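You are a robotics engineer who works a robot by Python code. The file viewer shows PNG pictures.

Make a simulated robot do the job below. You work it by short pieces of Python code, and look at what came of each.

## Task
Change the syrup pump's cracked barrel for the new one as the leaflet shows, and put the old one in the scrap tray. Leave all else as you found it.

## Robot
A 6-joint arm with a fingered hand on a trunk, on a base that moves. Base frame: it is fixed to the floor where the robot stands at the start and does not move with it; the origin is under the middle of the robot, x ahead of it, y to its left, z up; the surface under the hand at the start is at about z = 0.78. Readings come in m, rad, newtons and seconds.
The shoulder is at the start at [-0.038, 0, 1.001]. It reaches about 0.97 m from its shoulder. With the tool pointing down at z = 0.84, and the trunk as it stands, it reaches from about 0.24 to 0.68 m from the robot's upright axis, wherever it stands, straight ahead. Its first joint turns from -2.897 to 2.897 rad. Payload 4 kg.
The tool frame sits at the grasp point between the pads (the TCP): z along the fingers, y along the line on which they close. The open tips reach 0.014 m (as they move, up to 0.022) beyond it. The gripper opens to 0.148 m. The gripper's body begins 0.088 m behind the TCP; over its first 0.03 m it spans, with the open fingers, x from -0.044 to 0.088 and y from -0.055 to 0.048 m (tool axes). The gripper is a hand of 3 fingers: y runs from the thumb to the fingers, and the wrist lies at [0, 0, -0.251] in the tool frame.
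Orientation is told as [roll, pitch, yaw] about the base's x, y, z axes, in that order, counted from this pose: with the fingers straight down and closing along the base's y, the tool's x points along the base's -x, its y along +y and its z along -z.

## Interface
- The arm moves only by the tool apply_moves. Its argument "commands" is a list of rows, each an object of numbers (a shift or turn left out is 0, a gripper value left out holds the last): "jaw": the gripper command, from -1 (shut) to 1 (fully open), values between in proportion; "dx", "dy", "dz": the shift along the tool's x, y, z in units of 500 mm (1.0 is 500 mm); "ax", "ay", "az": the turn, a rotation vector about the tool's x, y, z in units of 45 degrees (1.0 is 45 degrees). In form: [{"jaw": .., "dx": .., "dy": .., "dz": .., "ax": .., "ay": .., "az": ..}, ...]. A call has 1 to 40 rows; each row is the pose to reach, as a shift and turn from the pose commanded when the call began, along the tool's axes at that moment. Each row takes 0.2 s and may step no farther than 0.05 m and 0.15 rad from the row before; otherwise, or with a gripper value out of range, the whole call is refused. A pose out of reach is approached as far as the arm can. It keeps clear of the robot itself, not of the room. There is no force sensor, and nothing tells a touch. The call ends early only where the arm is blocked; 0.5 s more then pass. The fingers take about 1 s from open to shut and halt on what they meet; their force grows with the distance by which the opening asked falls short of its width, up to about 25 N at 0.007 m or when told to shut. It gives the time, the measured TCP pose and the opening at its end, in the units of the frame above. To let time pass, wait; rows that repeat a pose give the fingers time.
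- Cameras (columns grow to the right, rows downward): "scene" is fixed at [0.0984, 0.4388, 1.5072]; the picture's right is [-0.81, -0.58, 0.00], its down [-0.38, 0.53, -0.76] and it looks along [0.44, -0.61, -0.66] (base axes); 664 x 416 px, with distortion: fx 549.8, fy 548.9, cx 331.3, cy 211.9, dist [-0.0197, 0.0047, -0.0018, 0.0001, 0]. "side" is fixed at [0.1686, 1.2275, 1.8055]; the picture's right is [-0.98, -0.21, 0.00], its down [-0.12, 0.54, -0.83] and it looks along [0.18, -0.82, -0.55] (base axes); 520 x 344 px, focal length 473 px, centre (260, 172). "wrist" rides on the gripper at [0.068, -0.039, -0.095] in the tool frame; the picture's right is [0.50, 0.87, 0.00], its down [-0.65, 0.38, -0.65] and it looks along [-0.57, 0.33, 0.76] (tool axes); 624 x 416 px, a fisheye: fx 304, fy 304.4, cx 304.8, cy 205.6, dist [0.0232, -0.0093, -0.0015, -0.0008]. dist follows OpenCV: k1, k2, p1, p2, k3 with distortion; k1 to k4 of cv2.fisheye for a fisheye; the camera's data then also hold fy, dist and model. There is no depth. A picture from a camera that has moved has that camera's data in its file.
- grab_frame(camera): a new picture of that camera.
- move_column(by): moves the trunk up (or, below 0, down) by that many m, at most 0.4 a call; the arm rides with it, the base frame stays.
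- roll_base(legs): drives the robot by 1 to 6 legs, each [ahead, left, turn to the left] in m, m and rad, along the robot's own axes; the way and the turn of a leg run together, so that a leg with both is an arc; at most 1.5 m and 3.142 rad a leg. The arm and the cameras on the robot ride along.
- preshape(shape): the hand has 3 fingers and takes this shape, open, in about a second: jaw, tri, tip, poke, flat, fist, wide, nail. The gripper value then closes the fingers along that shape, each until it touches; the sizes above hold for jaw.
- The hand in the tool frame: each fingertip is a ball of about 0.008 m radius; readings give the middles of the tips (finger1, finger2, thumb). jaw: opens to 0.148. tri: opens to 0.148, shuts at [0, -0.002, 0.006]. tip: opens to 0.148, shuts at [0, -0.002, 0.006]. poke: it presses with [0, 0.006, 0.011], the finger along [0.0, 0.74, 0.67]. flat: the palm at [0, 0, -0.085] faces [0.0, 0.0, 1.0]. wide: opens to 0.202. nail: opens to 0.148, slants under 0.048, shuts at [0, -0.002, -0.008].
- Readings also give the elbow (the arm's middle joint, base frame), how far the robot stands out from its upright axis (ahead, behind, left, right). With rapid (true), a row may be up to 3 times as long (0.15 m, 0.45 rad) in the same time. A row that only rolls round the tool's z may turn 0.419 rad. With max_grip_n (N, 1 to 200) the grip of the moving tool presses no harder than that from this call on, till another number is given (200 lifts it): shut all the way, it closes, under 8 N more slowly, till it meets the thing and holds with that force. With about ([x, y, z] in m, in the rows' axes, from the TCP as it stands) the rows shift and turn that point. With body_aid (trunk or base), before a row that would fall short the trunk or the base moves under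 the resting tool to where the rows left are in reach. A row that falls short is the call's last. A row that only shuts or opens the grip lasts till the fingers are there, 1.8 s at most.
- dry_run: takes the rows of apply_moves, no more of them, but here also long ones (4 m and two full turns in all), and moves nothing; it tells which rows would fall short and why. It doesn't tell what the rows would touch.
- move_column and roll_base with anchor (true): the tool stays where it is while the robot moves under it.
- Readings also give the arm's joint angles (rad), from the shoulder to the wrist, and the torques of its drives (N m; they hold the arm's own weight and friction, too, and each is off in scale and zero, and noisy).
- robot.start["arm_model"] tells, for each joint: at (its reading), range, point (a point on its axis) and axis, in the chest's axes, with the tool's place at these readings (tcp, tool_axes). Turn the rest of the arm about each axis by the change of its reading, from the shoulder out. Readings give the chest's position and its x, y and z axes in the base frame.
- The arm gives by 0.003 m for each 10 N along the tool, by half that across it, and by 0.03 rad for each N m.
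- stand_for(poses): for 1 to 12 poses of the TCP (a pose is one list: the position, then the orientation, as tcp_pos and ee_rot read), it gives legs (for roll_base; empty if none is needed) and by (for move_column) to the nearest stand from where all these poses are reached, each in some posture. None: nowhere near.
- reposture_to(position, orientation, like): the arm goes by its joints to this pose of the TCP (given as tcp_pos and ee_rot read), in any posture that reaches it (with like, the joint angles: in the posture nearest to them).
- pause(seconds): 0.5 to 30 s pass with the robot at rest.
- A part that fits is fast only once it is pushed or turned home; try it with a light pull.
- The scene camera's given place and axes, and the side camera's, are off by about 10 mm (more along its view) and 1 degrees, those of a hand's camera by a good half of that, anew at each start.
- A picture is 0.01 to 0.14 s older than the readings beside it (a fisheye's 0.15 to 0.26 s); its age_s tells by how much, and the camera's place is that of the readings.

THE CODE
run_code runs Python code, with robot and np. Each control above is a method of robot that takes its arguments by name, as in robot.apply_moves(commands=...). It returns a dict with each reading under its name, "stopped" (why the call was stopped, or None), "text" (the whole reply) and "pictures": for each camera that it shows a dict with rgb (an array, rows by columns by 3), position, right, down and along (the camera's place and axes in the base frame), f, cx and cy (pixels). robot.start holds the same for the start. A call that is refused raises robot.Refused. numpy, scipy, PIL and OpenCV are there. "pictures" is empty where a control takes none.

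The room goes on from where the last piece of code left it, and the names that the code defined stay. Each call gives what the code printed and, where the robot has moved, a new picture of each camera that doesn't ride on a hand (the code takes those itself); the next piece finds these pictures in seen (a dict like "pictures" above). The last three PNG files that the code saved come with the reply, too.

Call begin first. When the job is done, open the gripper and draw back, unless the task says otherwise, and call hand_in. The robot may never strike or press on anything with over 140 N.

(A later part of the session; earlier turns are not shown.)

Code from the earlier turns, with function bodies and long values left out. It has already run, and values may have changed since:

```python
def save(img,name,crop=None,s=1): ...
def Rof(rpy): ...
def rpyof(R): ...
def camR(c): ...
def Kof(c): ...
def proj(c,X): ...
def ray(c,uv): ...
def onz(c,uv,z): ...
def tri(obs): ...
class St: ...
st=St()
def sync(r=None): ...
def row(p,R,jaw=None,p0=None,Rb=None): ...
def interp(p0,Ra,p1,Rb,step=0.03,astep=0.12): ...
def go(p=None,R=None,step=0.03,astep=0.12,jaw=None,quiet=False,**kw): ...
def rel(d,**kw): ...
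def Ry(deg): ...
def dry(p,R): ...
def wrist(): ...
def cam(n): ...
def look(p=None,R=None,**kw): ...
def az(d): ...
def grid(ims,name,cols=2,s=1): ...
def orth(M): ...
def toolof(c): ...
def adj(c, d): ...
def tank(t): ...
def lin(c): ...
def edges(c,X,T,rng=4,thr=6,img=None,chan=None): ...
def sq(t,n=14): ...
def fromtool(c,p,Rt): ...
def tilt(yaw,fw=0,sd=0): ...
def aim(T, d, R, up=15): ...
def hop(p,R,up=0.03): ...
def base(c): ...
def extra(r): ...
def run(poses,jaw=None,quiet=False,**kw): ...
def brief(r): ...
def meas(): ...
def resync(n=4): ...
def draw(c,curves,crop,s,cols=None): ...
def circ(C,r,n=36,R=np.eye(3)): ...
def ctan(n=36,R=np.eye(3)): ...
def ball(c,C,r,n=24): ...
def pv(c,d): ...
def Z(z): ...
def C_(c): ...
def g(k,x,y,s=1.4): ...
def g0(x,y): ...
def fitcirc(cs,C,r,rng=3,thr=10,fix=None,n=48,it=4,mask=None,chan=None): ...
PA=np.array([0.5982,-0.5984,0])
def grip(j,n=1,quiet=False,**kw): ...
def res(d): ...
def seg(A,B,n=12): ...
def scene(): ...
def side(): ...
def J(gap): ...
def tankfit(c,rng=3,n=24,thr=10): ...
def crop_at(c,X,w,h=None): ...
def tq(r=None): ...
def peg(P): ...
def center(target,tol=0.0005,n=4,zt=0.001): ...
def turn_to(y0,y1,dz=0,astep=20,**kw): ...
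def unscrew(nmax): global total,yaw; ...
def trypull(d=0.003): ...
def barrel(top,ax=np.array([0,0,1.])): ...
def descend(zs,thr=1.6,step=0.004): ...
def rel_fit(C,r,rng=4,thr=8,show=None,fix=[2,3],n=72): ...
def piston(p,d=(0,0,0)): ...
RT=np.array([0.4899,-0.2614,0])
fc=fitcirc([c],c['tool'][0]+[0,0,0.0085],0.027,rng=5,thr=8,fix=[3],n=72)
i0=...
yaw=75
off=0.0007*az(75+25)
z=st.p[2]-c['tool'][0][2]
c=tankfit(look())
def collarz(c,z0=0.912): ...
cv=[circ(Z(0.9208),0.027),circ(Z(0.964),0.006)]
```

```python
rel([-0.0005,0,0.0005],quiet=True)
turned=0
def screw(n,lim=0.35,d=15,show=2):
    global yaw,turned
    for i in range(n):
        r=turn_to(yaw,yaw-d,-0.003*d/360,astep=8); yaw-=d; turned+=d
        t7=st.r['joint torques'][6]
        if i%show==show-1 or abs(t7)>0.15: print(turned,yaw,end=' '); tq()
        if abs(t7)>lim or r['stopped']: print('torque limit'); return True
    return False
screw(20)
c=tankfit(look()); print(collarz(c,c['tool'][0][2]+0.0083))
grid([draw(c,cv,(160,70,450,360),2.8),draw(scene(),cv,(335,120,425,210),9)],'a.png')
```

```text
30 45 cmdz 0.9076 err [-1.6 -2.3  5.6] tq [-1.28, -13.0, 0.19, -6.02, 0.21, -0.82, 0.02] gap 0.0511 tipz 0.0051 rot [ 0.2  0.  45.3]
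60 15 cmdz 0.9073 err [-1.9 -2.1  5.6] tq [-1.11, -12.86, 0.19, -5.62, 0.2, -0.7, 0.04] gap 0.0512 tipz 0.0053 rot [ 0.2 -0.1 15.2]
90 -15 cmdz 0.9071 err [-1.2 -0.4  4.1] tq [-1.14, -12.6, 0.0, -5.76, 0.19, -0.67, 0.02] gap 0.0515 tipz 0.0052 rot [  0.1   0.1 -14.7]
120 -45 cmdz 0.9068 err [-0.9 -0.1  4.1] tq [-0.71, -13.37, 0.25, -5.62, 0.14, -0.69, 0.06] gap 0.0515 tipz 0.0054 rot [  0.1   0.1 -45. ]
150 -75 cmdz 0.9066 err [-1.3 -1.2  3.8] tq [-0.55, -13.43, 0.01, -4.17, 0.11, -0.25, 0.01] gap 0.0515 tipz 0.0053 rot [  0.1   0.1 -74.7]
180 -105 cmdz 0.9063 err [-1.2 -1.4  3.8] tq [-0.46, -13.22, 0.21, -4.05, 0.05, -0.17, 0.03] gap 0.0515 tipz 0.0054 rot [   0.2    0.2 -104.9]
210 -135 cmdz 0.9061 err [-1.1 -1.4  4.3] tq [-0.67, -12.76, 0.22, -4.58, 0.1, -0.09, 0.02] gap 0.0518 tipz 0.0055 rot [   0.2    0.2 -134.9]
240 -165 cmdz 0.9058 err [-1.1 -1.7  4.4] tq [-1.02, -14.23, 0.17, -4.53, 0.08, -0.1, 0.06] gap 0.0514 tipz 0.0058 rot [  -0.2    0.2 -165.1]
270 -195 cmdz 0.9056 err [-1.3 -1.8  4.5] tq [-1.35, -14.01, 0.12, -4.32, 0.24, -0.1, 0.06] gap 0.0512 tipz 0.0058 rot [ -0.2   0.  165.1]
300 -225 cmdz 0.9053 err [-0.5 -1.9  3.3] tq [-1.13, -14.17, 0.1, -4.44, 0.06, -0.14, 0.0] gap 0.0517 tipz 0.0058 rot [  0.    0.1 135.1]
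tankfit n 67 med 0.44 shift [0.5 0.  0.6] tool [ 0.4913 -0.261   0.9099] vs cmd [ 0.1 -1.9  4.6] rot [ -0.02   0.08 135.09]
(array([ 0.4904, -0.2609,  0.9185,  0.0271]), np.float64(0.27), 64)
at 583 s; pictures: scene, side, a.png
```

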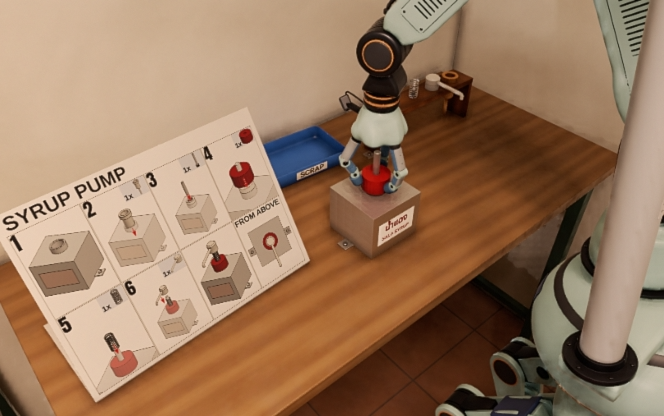

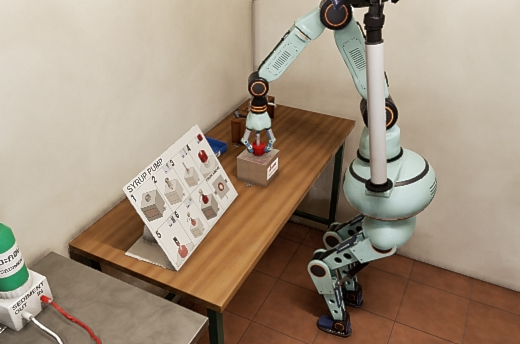

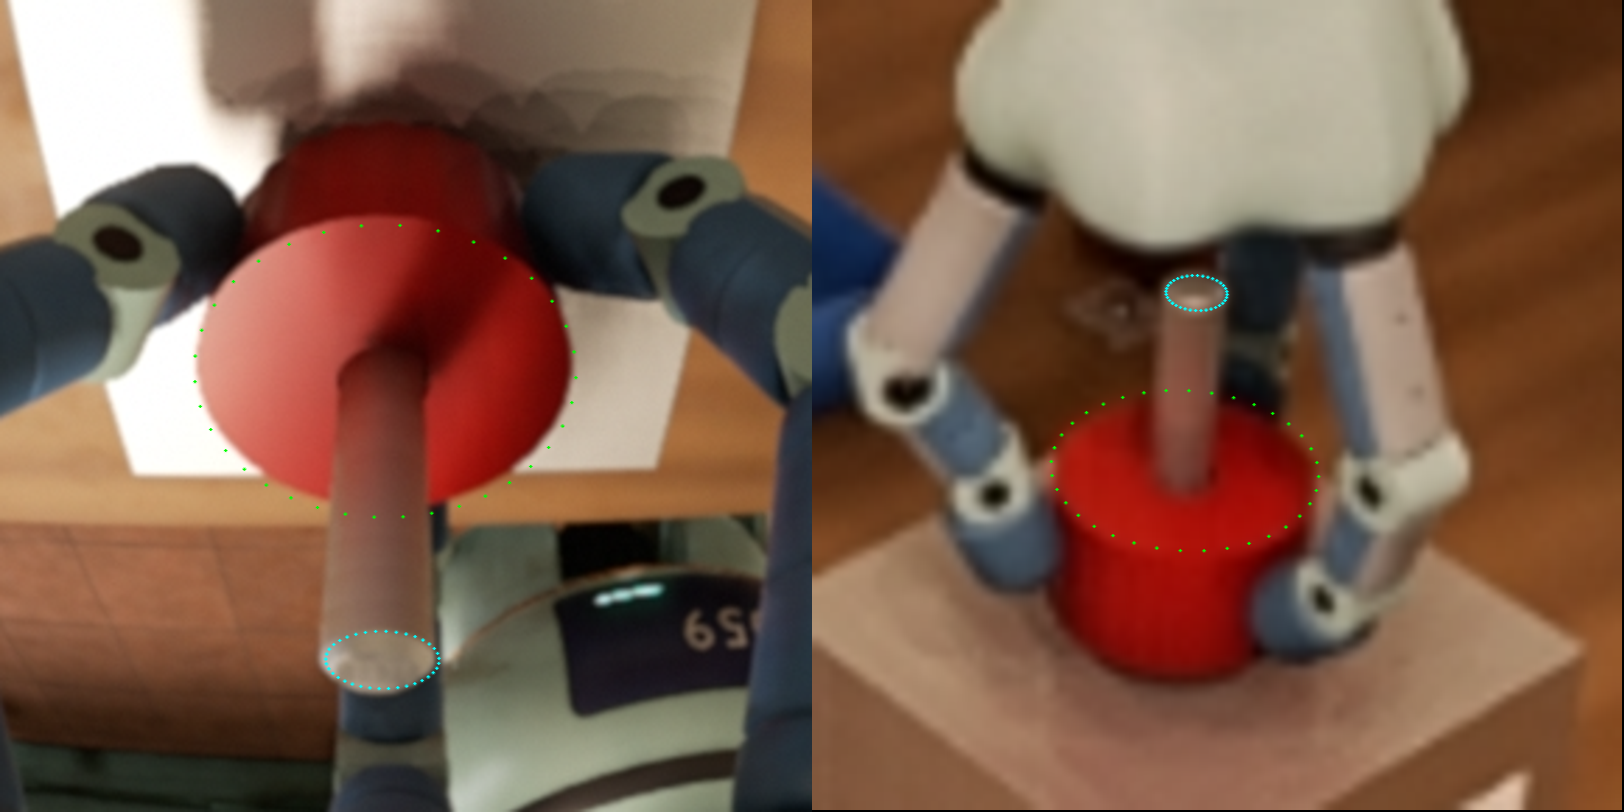

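```python
def regrip(y,ztop,force=18):
    global yaw
    rel([0,0,0.0015],quiet=True); grip(J(0.075),quiet=True); turn_to(yaw,y); yaw=y
    c=center(Z(ztop-0.0085),n=3,tol=0.0006); print(collarz(c,ztop))
    grip(J(0.060),quiet=True); grip(-1,max_grip_n=force); rel([0,0,-0.001],quiet=True); tq()
for k in range(2):
    regrip(75,0.9208-0.003*turned/360)
    if screw(20,show=4): break
    c=tankfit(look()); print(collarz(c,c['tool'][0][2]+0.0083))
cv=[circ(Z(0.9118),0.027),circ(Z(0.964),0.006)]
grid([draw(c,cv,(160,70,450,360),2.8),draw(scene(),cv,(335,120,425,210),9)],'a.png')
```

```text
tankfit n 65 med 0.33 shift [ 0.3 -1.2  0.2] tool [ 0.4911 -0.2606  0.9095] vs cmd [-0.1 -1.5  2.7] rot [ 0.11 -0.06 74.84]
tankfit n 66 med 0.36 shift [-0.5 -0.4  0.4] tool [ 0.4902 -0.2612  0.9096] vs cmd [-0.3 -1.9  2.5] rot [ 0.11 -0.07 74.76]
(array([ 0.4904, -0.2609,  0.9183,  0.027 ]), np.float64(0.34), 62)
jaw -1 gap 0.0496 [[0.0282, 0.0158, 0.0064], [-0.0269, 0.0164, 0.0048], [0.0001, -0.0324, 0.0047]] [0.4903, -0.2607, 0.9085]
cmdz 0.9061 err [-0.7 -0.9  2.6] tq [-0.86, -14.57, 0.02, -5.42, 0.21, 0.0, -0.06] gap 0.0497 tipz 0.0053 rot [ 0.   0.  74.7]
360 15 cmdz 0.9056 err [-0.8 -0.9  2.7] tq [-1.04, -14.9, 0.05, -4.54, 0.04, 0.52, -0.02] gap 0.0503 tipz 0.0053 rot [-0.1  0.  15. ]
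420 -45 cmdz 0.9051 err [ 1.1 -2.3  3.9] tq [-0.3, -16.46, 0.21, -4.7, -0.04, 0.53, -0.01] gap 0.0496 tipz 0.0051 rot [ -0.1   0.  -44.9]
480 -105 cmdz 0.9046 err [ 0.4 -1.7  2.9] tq [-1.31, -16.03, 0.1, -3.69, 0.38, 0.82, 0.02] gap 0.0494 tipz 0.0053 rot [   0.1    0.1 -104.7]
540 -165 cmdz 0.9041 err [ 0.4 -1.9  3. ] tq [-0.58, -16.65, 0.0, -6.1, 0.09, -0.18, 0.05] gap 0.0493 tipz 0.0053 rot [  -0.2   -0.1 -164.9]
600 -225 cmdz 0.9036 err [-0.9 -2.5  3. ] tq [0.04, -16.29, 0.05, -5.33, -0.01, 0.36, 0.03] gap 0.0491 tipz 0.0052 rot [ -0.5   0.1 135.2]
tankfit n 71 med 0.35 shift [ 0.5 -0.3  1. ] tool [ 0.4904 -0.2612  0.907 ] vs cmd [-0.2 -1.9  3.4] rot [ -0.45   0.04 135.23]
(array([ 0.4904, -0.2609,  0.9159,  0.0271]), np.float64(0.2), 64)
tankfit n 68 med 0.32 shift [-0.5 -0.2  0.5] tool [ 0.4897 -0.2618  0.9084] vs cmd [-0.8 -2.5  3.3] rot [-0.07 -0.15 75.12]
tankfit n 68 med 0.3 shift [-0.8 -0.8  0.2] tool [ 0.4899 -0.2604  0.9075] vs cmd [-1.2 -1.9  3.3] rot [-0.05 -0.16 75.09]
tankfit n 69 med 0.31 shift [-0.8 -0.7  0.2] tool [ 0.4899 -0.2604  0.9075] vs cmd [-1.6 -1.5  3.5] rot [-0.05 -0.16 75.09]
(array([ 0.4904, -0.2609,  0.9159,  0.027 ]), np.float64(0.53), 62)
jaw -1 gap 0.0505 [[0.0289, 0.0167, 0.0054], [-0.0267, 0.0164, 0.0062], [-0.0004, -0.0337, 0.0059]] [0.4905, -0.2596, 0.9074]
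cmdz 0.9030 err [-0.9 -0.6  3.8] tq [-0.12, -14.19, 0.11, -5.21, -0.37, -0.13, 0.06] gap 0.0492 tipz 0.0054 rot [ 0.  -0.2 75.1]
660 15 cmdz 0.9025 err [-0.7 -1.6  3.6] tq [-0.89, -13.79, 0.05, -4.78, 0.05, 0.05, 0.0] gap 0.0493 tipz 0.0059 rot [ 0.   0.  15.1]
720 -45 cmdz 0.9020 err [ 0.3 -2.1  4. ] tq [-2.06, -15.25, 0.25, -4.09, 0.54, 0.31, 0.02] gap 0.0493 tipz 0.0053 rot [  0.    0.2 -44.9]
780 -105 cmdz 0.9015 err [-1.4 -2.   3. ] tq [-2.6, -14.57, 0.02, -5.79, 0.77, -0.24, 0.03] gap 0.0496 tipz 0.0053 rot [  -0.2    0.2 -105.1]
840 -165 cmdz 0.9010 err [-1.6 -1.8  3.1] tq [-1.55, -14.25, 0.13, -5.23, 0.27, -0.67, 0.01] gap 0.0496 tipz 0.0053 rot [  -0.2    0.1 -164.9]
900 -225 cmdz 0.9005 err [-2.2 -2.   4.1] tq [-1.66, -15.1, 0.11, -6.23, 0.2, -0.79, 0.01] gap 0.0496 tipz 0.0053 rot [  0.1   0.1 135. ]
tankfit n 73 med 0.39 shift [1.  0.2 0.4] tool [ 0.4904 -0.2605  0.9046] vs cmd [-1.2 -1.6  4.1] rot [  0.03   0.08 135.01]
(array([ 0.4904, -0.2609,  0.9134,  0.0271]), np.float64(0.28), 64)
at 634 s; pictures: scene, side, a.png
```

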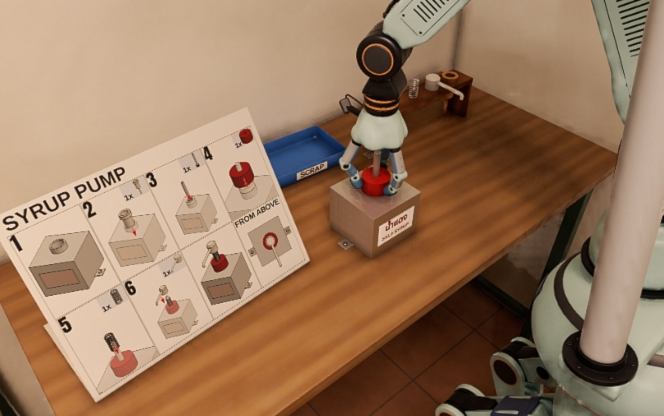

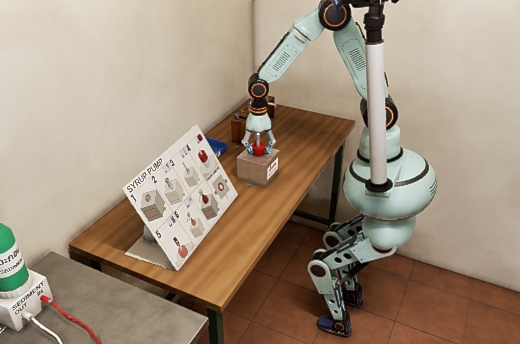

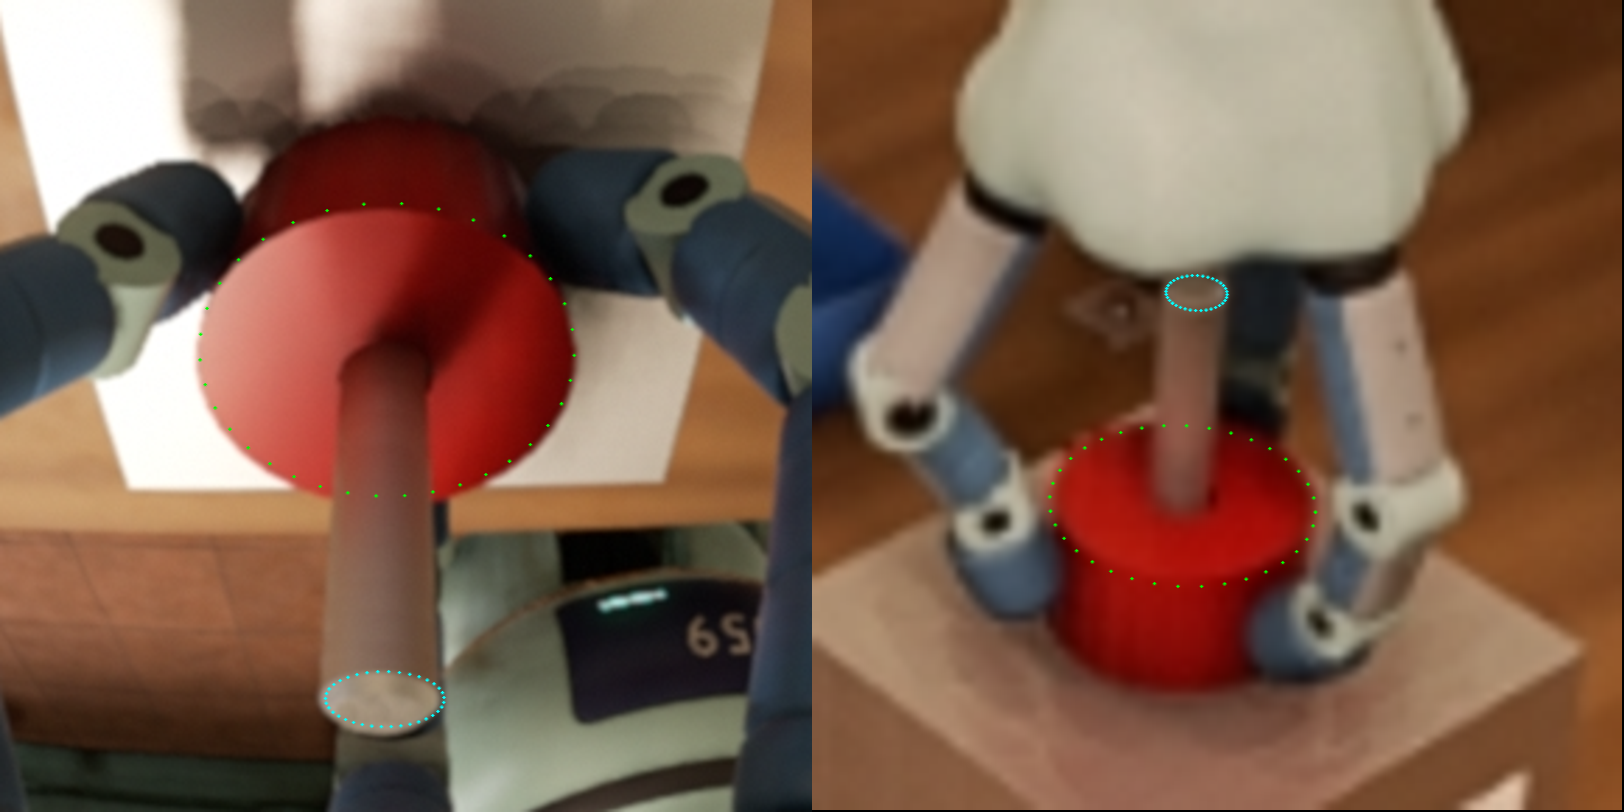

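```python
regrip(75,0.9134,force=22)
stop=screw(10,lim=0.3,show=2)
if not stop: stop=screw(20,lim=0.38,d=4,show=1)
print(turned,yaw,stop)
c=tankfit(look()); print(collarz(c,c['tool'][0][2]+0.0083)); tq()
grid([draw(c,cv,(160,70,450,360),2.8),draw(scene(),cv,(335,120,425,210),9)],'a.png')
```

```text
tankfit n 70 med 0.33 shift [-0.1 -0.8  0. ] tool [ 0.4915 -0.2612  0.9057] vs cmd [-0.1 -2.3  3.7] rot [-0.21 -0.21 74.97]
tankfit n 71 med 0.38 shift [-0.5 -1.6 -0.2] tool [ 0.4896 -0.2606  0.9051] vs cmd [-1.  -1.9  3.8] rot [-0.18 -0.24 74.89]
tankfit n 71 med 0.37 shift [-0.1 -0.5  0.1] tool [ 0.4901 -0.2613  0.905 ] vs cmd [-1.1 -2.4  3.9] rot [-0.19 -0.23 74.97]
(array([ 0.4904, -0.2609,  0.9133,  0.027 ]), np.float64(0.45), 62)
jaw -1 gap 0.0493 [[0.0282, 0.0158, 0.0059], [-0.0284, 0.0163, 0.0054], [0.0001, -0.0326, 0.0059]] [0.4905, -0.2614, 0.9048]
cmdz 0.9001 err [-0.6 -2.6  4.4] tq [-0.66, -14.69, -0.04, -5.33, 0.06, 0.04, -0.03] gap 0.0493 tipz 0.0051 rot [-0.2 -0.2 74.9]
930 45 cmdz 0.8999 err [-0.5 -1.8  4.3] tq [-0.7, -14.74, 0.03, -5.43, 0.05, 0.05, 0.02] gap 0.0493 tipz 0.0051 rot [-0.1 -0.2 45. ]
960 15 cmdz 0.8996 err [-0.2 -1.6  4.4] tq [-1.55, -15.55, 0.0, -6.19, 0.25, -0.69, 0.08] gap 0.0493 tipz 0.0051 rot [ 0.1 -0.1 15.1]
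990 -15 cmdz 0.8994 err [-0.3 -1.6  4.4] tq [-0.98, -15.46, 0.26, -5.48, 0.25, -0.12, 0.04] gap 0.0493 tipz 0.0053 rot [  0.2  -0.3 -15. ]
1020 -45 cmdz 0.8991 err [-0.7 -2.7  4.3] tq [-2.03, -14.06, 0.33, -3.97, 0.47, 0.07, -0.03] gap 0.0492 tipz 0.0053 rot [ -0.1   0.2 -45.1]
1050 -75 cmdz 0.8989 err [-0.8 -2.8  4.3] tq [-2.11, -14.82, 0.21, -4.92, 0.57, 0.2, 0.02] gap 0.0492 tipz 0.0053 rot [  0.1  -0.1 -74.9]
1054 -79 cmdz 0.8988 err [-0.7 -2.9  4.4] tq [-1.96, -14.5, 0.25, -4.6, 0.55, 0.25, 0.01] gap 0.0492 tipz 0.0053 rot [  0.   -0.2 -78.9]
1058 -83 cmdz 0.8988 err [-0.9 -1.7  3.8] tq [-1.79, -14.1, 0.34, -3.95, 0.67, 0.18, 0.12] gap 0.0492 tipz 0.0051 rot [  0.3   0.  -83. ]
1062 -87 cmdz 0.8988 err [-0.8 -1.6  3.7] tq [-1.99, -14.17, 0.19, -3.91, 0.6, 0.2, 0.05] gap 0.0492 tipz 0.0051 rot [  0.1  -0.2 -87.1]
1066 -91 cmdz 0.8987 err [-0.9 -1.7  3.9] tq [-2.11, -15.13, 0.12, -4.34, 0.64, 0.1, -0.03] gap 0.0492 tipz 0.0051 rot [  0.2   0.1 -90.6]
1070 -95 cmdz 0.8987 err [-0.9 -1.7  3.9] tq [-2.16, -14.82, 0.3, -4.38, 0.64, 0.16, 0.05] gap 0.0492 tipz 0.0051 rot [  0.   -0.1 -94.8]
1074 -99 cmdz 0.8987 err [-0.9 -1.7  3.8] tq [-1.88, -14.67, 0.13, -4.98, 0.58, 0.22, 0.05] gap 0.0492 tipz 0.0051 rot [  0.   -0.1 -98.9]
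1078 -103 cmdz 0.8986 err [-0.9 -1.7  3.9] tq [-2.5, -14.45, 0.28, -4.77, 0.56, 0.25, 0.06] gap 0.0492 tipz 0.0051 rot [   0.    -0.1 -102.8]
1082 -107 cmdz 0.8986 err [-0.9 -1.7  3.9] tq [-1.99, -14.41, 0.19, -4.86, 0.61, 0.25, 0.12] gap 0.0492 tipz 0.0051 rot [   0.     0.  -106.9]
1086 -111 cmdz 0.8986 err [-0.8 -1.9  3.9] tq [-2.12, -15.53, 0.15, -4.18, 0.57, 0.19, 0.16] gap 0.0492 tipz 0.0049 rot [   0.1   -0.1 -110.6]
1090 -115 cmdz 0.8985 err [-0.9 -2.   3.9] tq [-1.94, -14.67, -0.14, -4.81, 0.6, 0.14, 0.16] gap 0.0492 tipz 0.0047 rot [   0.     0.  -114.6]
1094 -119 cmdz 0.8985 err [-1.  -2.   3.9] tq [-2.08, -14.53, 0.08, -5.04, 0.71, 0.26, 0.24] gap 0.0492 tipz 0.0047 rot [   0.1    0.  -118.5]
1098 -123 cmdz 0.8985 err [-1.  -1.9  3.9] tq [-2.62, -15.1, 0.07, -5.82, 1.0, -0.33, 0.23] gap 0.0492 tipz 0.0047 rot [  -0.2    0.1 -122.2]
1102 -127 cmdz 0.8984 err [-1.  -2.   3.9] tq [-2.71, -15.01, 0.3, -6.02, 0.99, -0.45, 0.37] gap 0.0493 tipz 0.0047 rot [  -0.1    0.  -126.6]
1106 -131 cmdz 0.8984 err [-1.1 -2.1  3.9] tq [-2.35, -15.6, 0.22, -5.69, 1.07, -0.54, 0.41] gap 0.0493 tipz 0.0047 rot [  -0.2   -0.1 -130.2]
torque limit
1106 -131 True
tankfit n 76 med 0.21 shift [-1.   0.4  0.2] tool [ 0.4902 -0.2608  0.9025] vs cmd [-1.1 -1.9  4.1] rot [  -0.25   -0.06 -130.12]
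(array([ 0.4904, -0.2609,  0.9116,  0.027 ]), np.float64(0.19), 66)
cmdz 0.8984 err [-1.  -2.1  3.9] tq [-2.31, -15.45, 0.17, -5.82, 1.11, -0.46, 0.45] gap 0.0493 tipz 0.0047 rot [  -0.2   -0.1 -130.1]
at 659 s; pictures: scene, side, a.png
```

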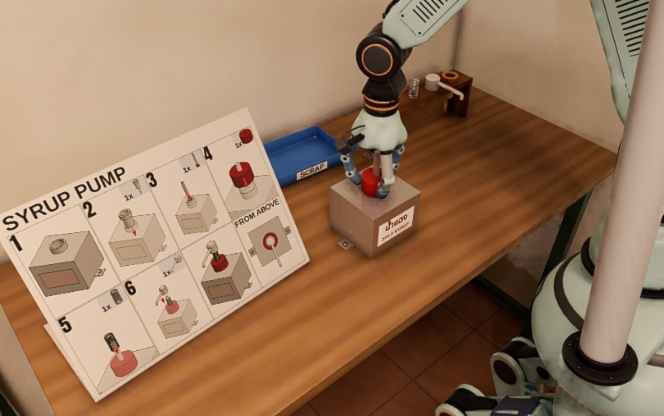

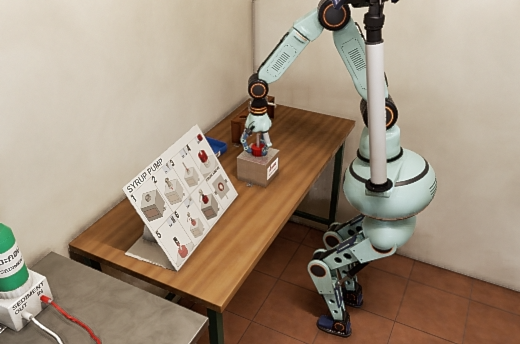

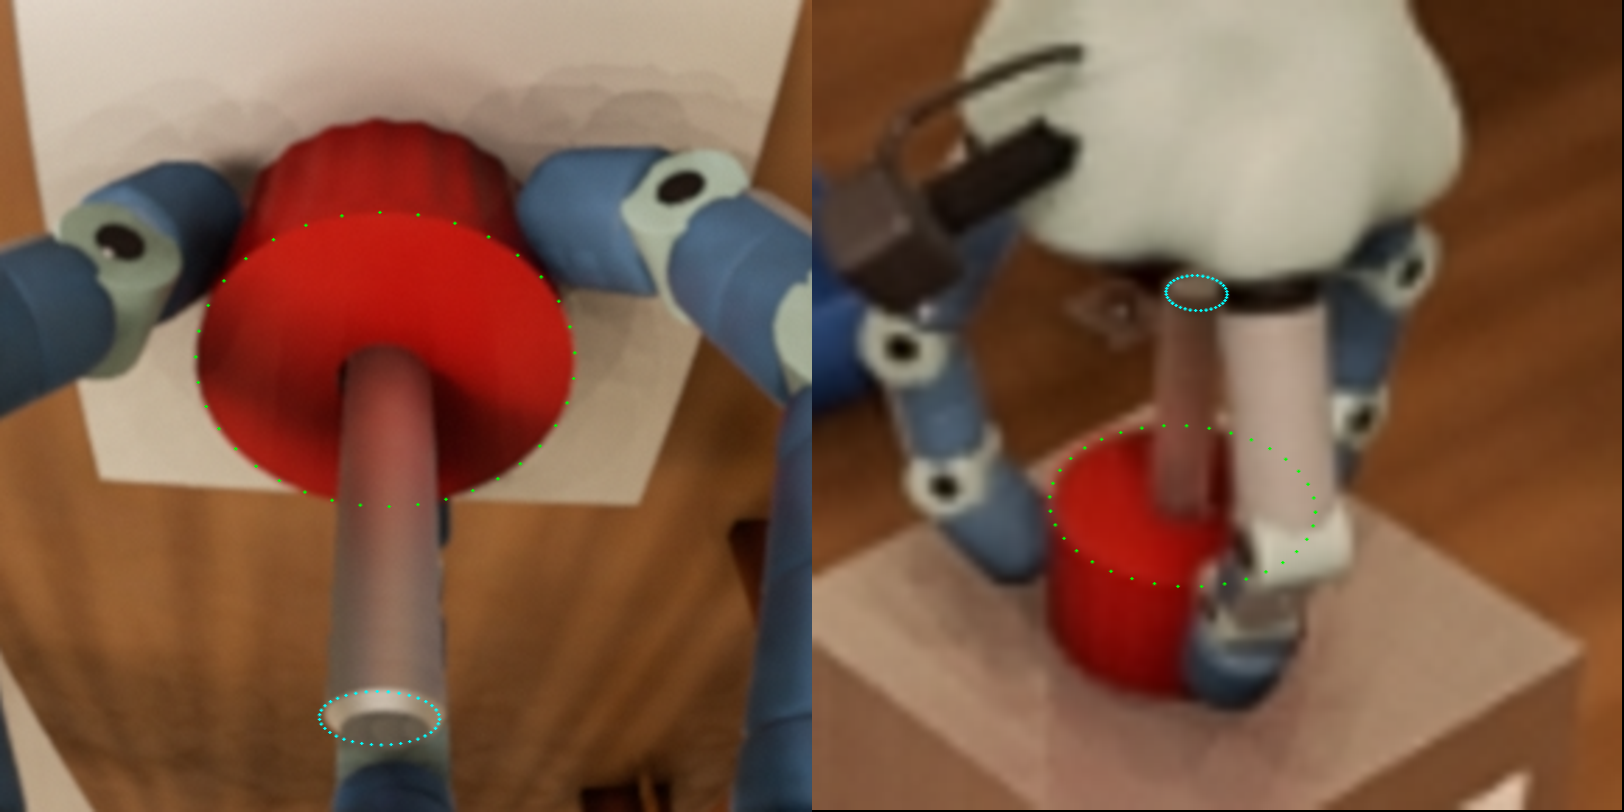

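```python
turn_to(yaw,yaw+0.8); yaw+=0.8; grip(J(0.075)); rel([0,0,0.10],step=0.015,quiet=True)
c=tankfit(look()); print(collarz(c,0.9117)); 
turn_to(yaw,25,astep=15); yaw=25
c=center(Z(1.0),n=2); rod=fitcirc([c],Z(0.965),0.0046,rng=3,thr=4,fix=[2]); print(rod)
i0=draw(c,[circ(Z(0.9117),0.027),circ(rod[0][:3],rod[0][3])],(220,20,390,220),4)
rel([0,0,0.02],quiet=True); go(PA+[0,0,1.0],step=0.025,jaw=J(0.042),quiet=True); go(PA+[0,0,0.965],step=0.015,quiet=True); resync(4); go(PA+[0,0,0.955],Ry(25),step=0.01)
c,f,e=rel_fit(PA+[0,0,0.9295],0.0098,rng=2.5,thr=6)
grid([i0,draw(c,[circ(f[:3],f[3]),circ(f[:3]-[0,0,0.042],f[3])],(220,50,390,250),4)],'a.png')
```

```text
jaw 0.013513513513513598 gap 0.0753 [[0.0393, 0.0231, 0.0062], [-0.0404, 0.0232, 0.0057], [0.0002, -0.0451, 0.0057]] [0.4913, -0.2607, 0.9039]
tankfit n 96 med 0.16 shift [0.2 0.4 0.3] tool [ 0.4889 -0.2596  1.0021] vs cmd [-2.3 -0.7  3.7] rot [  -0.1    0.1 -130.1]
(array([ 0.4904, -0.2609,  0.9116,  0.0268]), np.float64(0.13), 69)
tankfit n 82 med 0.15 shift [0.3 0.4 1.2] tool [ 0.4915 -0.2599  1.0023] vs cmd [ 0.3 -1.   3.9] rot [ 0.15 -0.17 25.09]
tankfit n 85 med 0.22 shift [ 0.1 -1.   0.4] tool [ 0.4898 -0.2612  1.0003] vs cmd [-0.4 -1.4  4. ] rot [ 0.14 -0.21 25.08]
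(array([ 0.4907, -0.2608,  0.965 ,  0.0044]), np.float64(0.25), 48)
resync [-0.     -0.0012  0.0036] [0.0003 0.0003 0.0006] [ 0.1715 -0.1501  0.0055]
t 675.6 tcp [0.5971, -0.5986, 0.9566] err mm [-1.1 -0.2  1.6] rot [ 0.1 -0.2 25.1] gap 0.0418 stop None
tool [ 0.5975 -0.5986  0.9565] obj (array([ 0.5978, -0.5991,  0.9295,  0.0098]), np.float64(0.18), 58) obj-tool mm [  0.3  -0.5 -27. ]
at 676 s; pictures: scene, side, a.png
```

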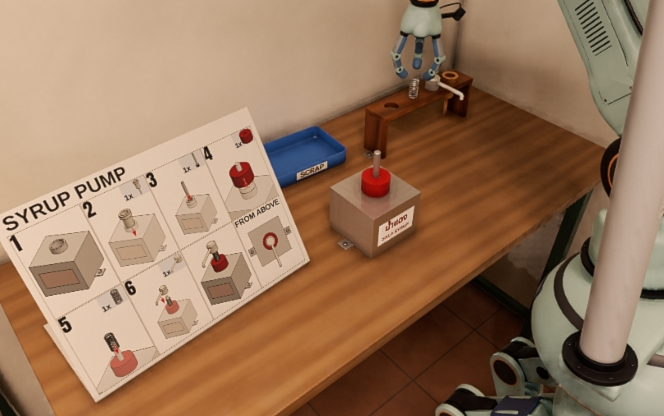

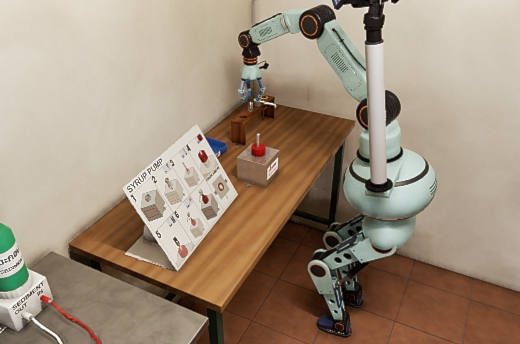

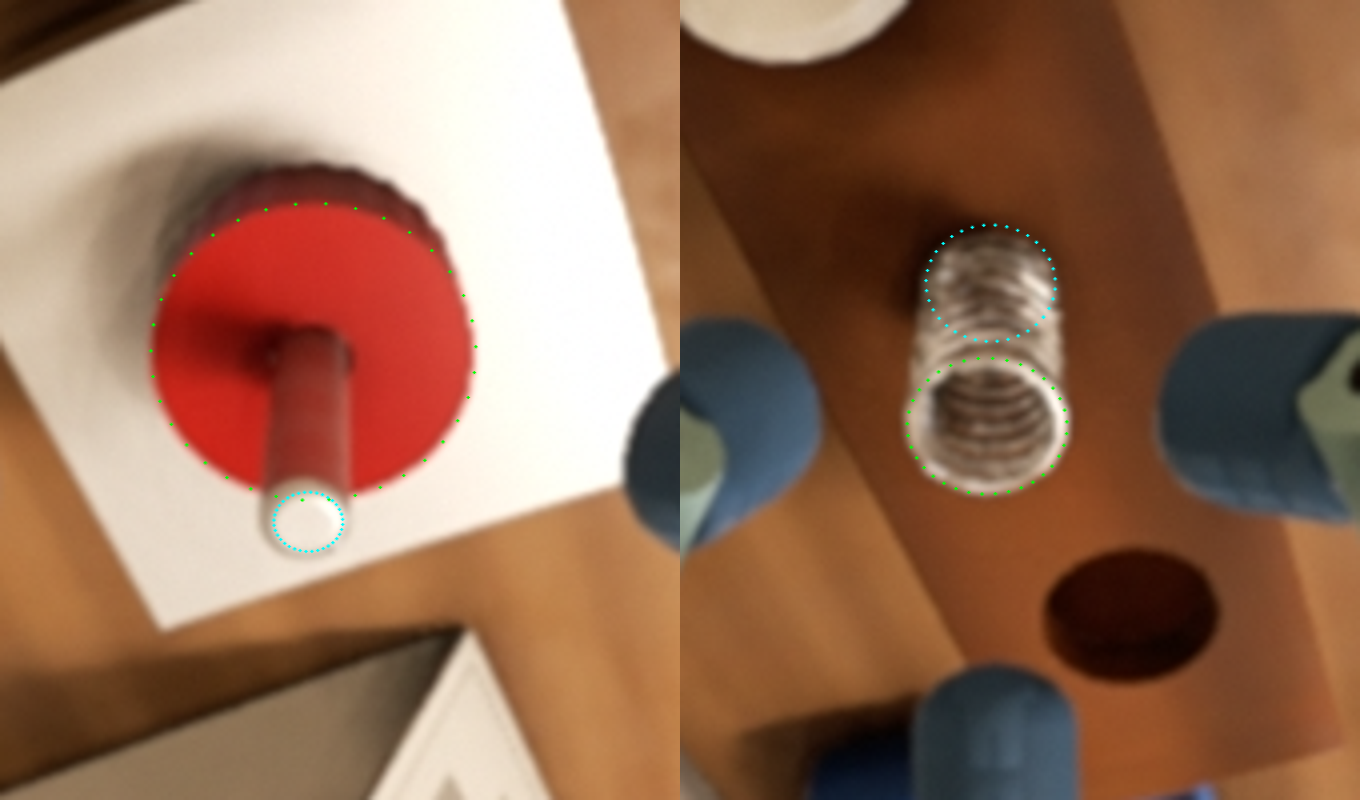

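```python
SPp=f[:3]*[1,1,0]; want=0.0009*az(25+120)
rel(np.array([*(e-want)[:2],0])+[0,0,-0.034],step=0.008,quiet=True)
for i in range(3):
    c,f,e=rel_fit(SPp+[0,0,0.9295],0.0098,rng=2.5,thr=6)
    d=(e-want)*[1,1,0]
    if np.linalg.norm(d)<0.0008: break
    if i<2: rel(d*0.7,quiet=True)
grip(J(0.028)); grip(-1,max_grip_n=8); c1=C_(look())
rel([0,0,0.03],step=0.005,quiet=True); c2=C_(look()); p=c2['tool'][0]
sv=[circ(f[:3],f[3]),circ(f[:3]-[0,0,0.042],f[3])]
grid([draw(c,sv,(235,100,375,270),4),draw(c1,sv,(235,100,375,270),4),draw(c2,[circ(p+e,f[3]),circ(p+e-[0,0,0.042],f[3])],(235,100,375,270),4)],'a.png',3); eS=e.copy()
```

```text
tool [ 0.6003 -0.6     0.9204] obj (array([ 0.5975, -0.6003,  0.9295,  0.0098]), np.float64(0.14), 65) obj-tool mm [-2.8 -0.3  9.1]
tool [ 0.598  -0.6001  0.9198] obj (array([ 0.5974, -0.5999,  0.9295,  0.0098]), np.float64(0.18), 60) obj-tool mm [-0.6  0.2  9.7]
jaw -0.6216216216216216 gap 0.0285 [[0.0179, 0.0094, 0.005], [-0.0177, 0.0097, 0.0045], [0.0003, -0.0199, 0.0054]] [0.598, -0.6005, 0.9195]
jaw -1 gap 0.019 [[0.0138, 0.0085, 0.0053], [-0.014, 0.0077, 0.0056], [0.0005, -0.0161, 0.0047]] [0.598, -0.6005, 0.9198]
at 684 s; pictures: scene, side, a.png
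```

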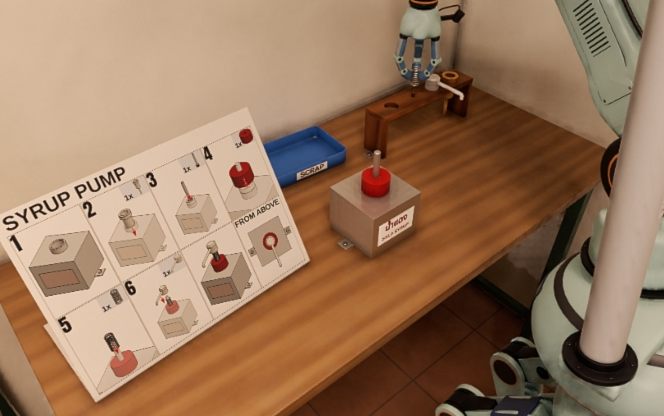

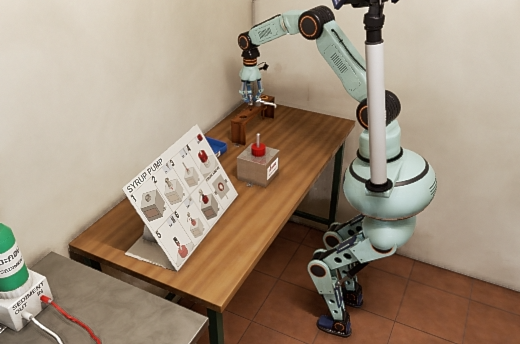

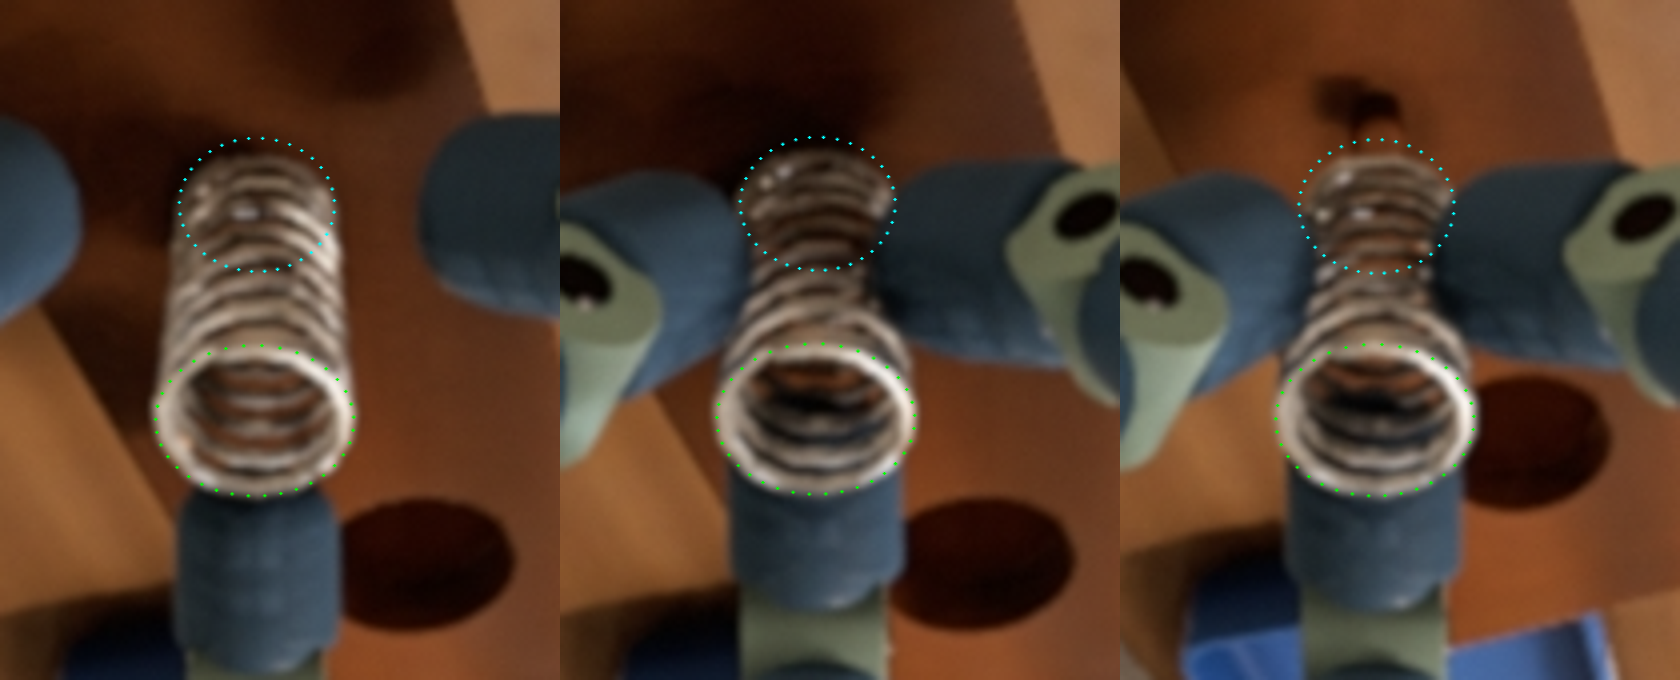

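```python
go([*st.p[:2],1.02],step=0.015,quiet=True); go(Z(1.025),step=0.02,quiet=True)
TS=np.array([0.4912,-0.2610,0]); center(TS+[0,0,1.02],n=2); rel([0,0,-0.014],step=0.005,quiet=True); c=center(TS+[0,0,1.004],n=3,zt=0.0015); p=c['tool'][0]
sv=[circ(p+eS,0.0098),circ(p+eS-[0,0,0.042],0.0098),circ(Z(0.964),0.006)]
grid([draw(c,sv,(240,90,370,270),5),draw(scene(),sv,(355,115,400,185),13)],'a.png',2)
```

```text
tankfit n 81 med 0.18 shift [ 0.1 -0.6  1.1] tool [ 0.4895 -0.2606  1.0256] vs cmd [-0.9  0.3  0.6] rot [ 0.01  0.25 24.99]
tankfit n 78 med 0.2 shift [-0.5 -0.3  0.1] tool [ 0.4911 -0.2622  1.0196] vs cmd [-0.8 -0.9 -0.4] rot [ 0.03  0.22 24.96]
tankfit n 72 med 0.21 shift [-0.1 -0.4  0.3] tool [ 0.4911 -0.2607  1.0061] vs cmd [-0.8  0.6  0.1] rot [-0.04  0.2  24.98]
tankfit n 71 med 0.21 shift [-0.3 -0.2  0.4] tool [ 0.4909 -0.2622  1.0039] vs cmd [-1.1 -0.6 -0.1] rot [-0.03  0.24 24.99]
tankfit n 71 med 0.21 shift [-0.4  0.2 -0.1] tool [ 0.4912 -0.2607  1.004 ] vs cmd [-1.1 -0.2 -0.2] rot [-0.01  0.23 24.96]
at 694 s; pictures: scene, side, a.png
```

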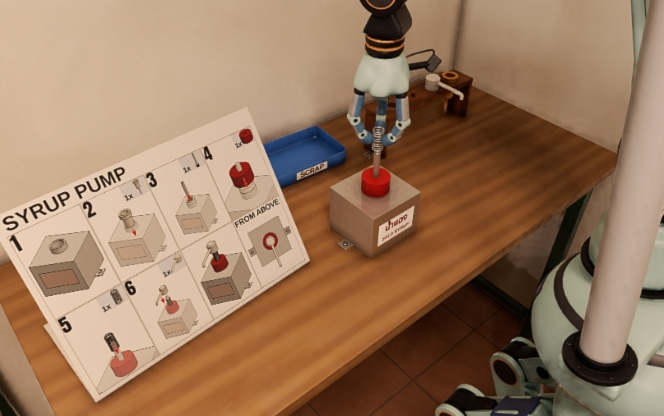

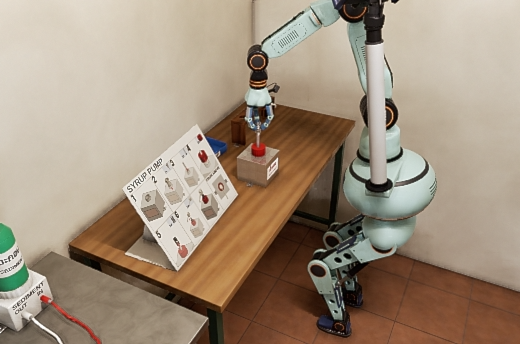

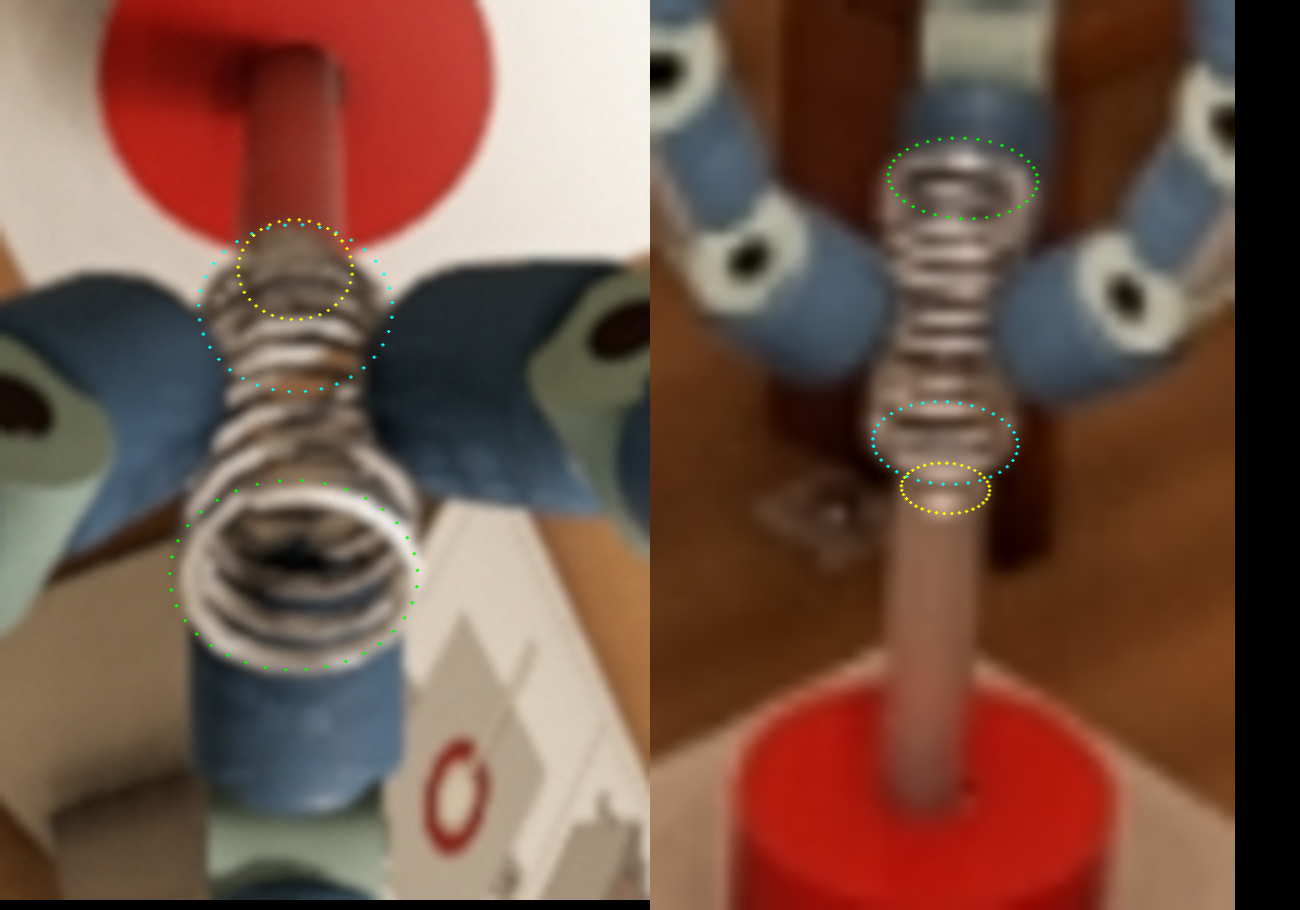

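```python
tq(); ct=descend([1.000,0.997,0.994,0.990,0.980],thr=1.4)
c=tankfit(look()); p=c['tool'][0]; i0=draw(c,[circ(p+eS,0.0098),circ(Z(0.964),0.006)],(240,90,370,280),4.5)
if not ct:
    rel([*(TS-p)[:2],0],quiet=True)
    ct=descend([0.968,0.956,0.949,0.946,0.9445],thr=1.4)
c=tankfit(look()); p=c['tool'][0]
sv=[circ(Z(0.9535),0.0098),circ(Z(0.9117),0.0098),circ(Z(0.964),0.006)]
grid([i0,draw(c,sv,(240,90,370,280),4.5),draw(scene(),sv,(355,130,400,200),12)],'a.png',3)
```

```text
cmdz 1.0041 err [-2.  -1.1  0.4] tq [-0.48, -13.43, 0.07, -6.25, 0.03, -0.03, 0.01] gap 0.017 tipz 0.0058 rot [ 0.   0.2 24.9]
cmdz 1.0000 err [-0.3  0.3  0.7] tq [-0.65, -13.24, 0.22, -6.43, -0.03, -0.09, -0.01] gap 0.0175 tipz 0.0052 rot [ 0.   0.3 24.9]
cmdz 0.9970 err [-0.1  1.  -1.8] tq [-0.18, -14.06, -0.12, -6.25, 0.01, -0.02, -0.05] gap 0.0175 tipz 0.0052 rot [ 0.   0.3 24.9]
cmdz 0.9940 err [-1.  -0.4 -1.5] tq [-0.53, -13.85, -0.05, -6.26, -0.04, -0.06, 0.05] gap 0.0183 tipz 0.005 rot [ 0.   0.3 24.9]
cmdz 0.9900 err [ 1.1 -0.1 -0.6] tq [-0.82, -13.27, 0.07, -6.37, -0.06, -0.13, 0.02] gap 0.0184 tipz 0.005 rot [ 0.   0.2 24.9]
cmdz 0.9800 err [ 0.5 -0.4 -0.6] tq [-0.63, -14.14, 0.23, -6.13, 0.04, -0.1, -0.03] gap 0.0184 tipz 0.0048 rot [ 0.   0.3 24.9]
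tankfit n 70 med 0.23 shift [-0.5 -0.3 -0.1] tool [ 0.4924 -0.2605  0.9794] vs cmd [ 0.1 -0.  -0.6] rot [-0.01  0.25 24.97]
cmdz 0.9680 err [-1.4 -1.2 -1.4] tq [-0.52, -14.5, 0.07, -6.06, 0.01, -0.05, 0.04] gap 0.0183 tipz 0.0048 rot [ 0.   0.3 24.9]
cmdz 0.9560 err [ 0.1 -2.  -1.5] tq [-0.6, -13.69, 0.14, -5.94, -0.01, -0.11, 0.0] gap 0.0183 tipz 0.0048 rot [ 0.   0.3 24.9]
cmdz 0.9490 err [-1.5 -2.  -1.4] tq [-0.86, -14.67, 0.17, -5.51, -0.05, -0.09, 0.04] gap 0.0183 tipz 0.0048 rot [ 0.   0.2 24.9]
cmdz 0.9460 err [-0.9 -2.  -1.1] tq [-0.3, -13.98, 0.27, -5.76, 0.04, -0.12, -0.08] gap 0.0183 tipz 0.0048 rot [ 0.   0.2 24.9]
cmdz 0.9445 err [-0.7 -1.1 -1.1] tq [-0.46, -14.5, 0.11, -5.54, -0.03, -0.09, 0.02] gap 0.0183 tipz 0.0048 rot [ 0.   0.3 24.9]
tankfit n 70 med 0.24 shift [-0.3 -0.1  0.5] tool [ 0.4905 -0.262   0.9441] vs cmd [-0.5 -1.1 -0.4] rot [-0.01  0.28 24.97]
at 703 s; pictures: scene, side, a.png
```

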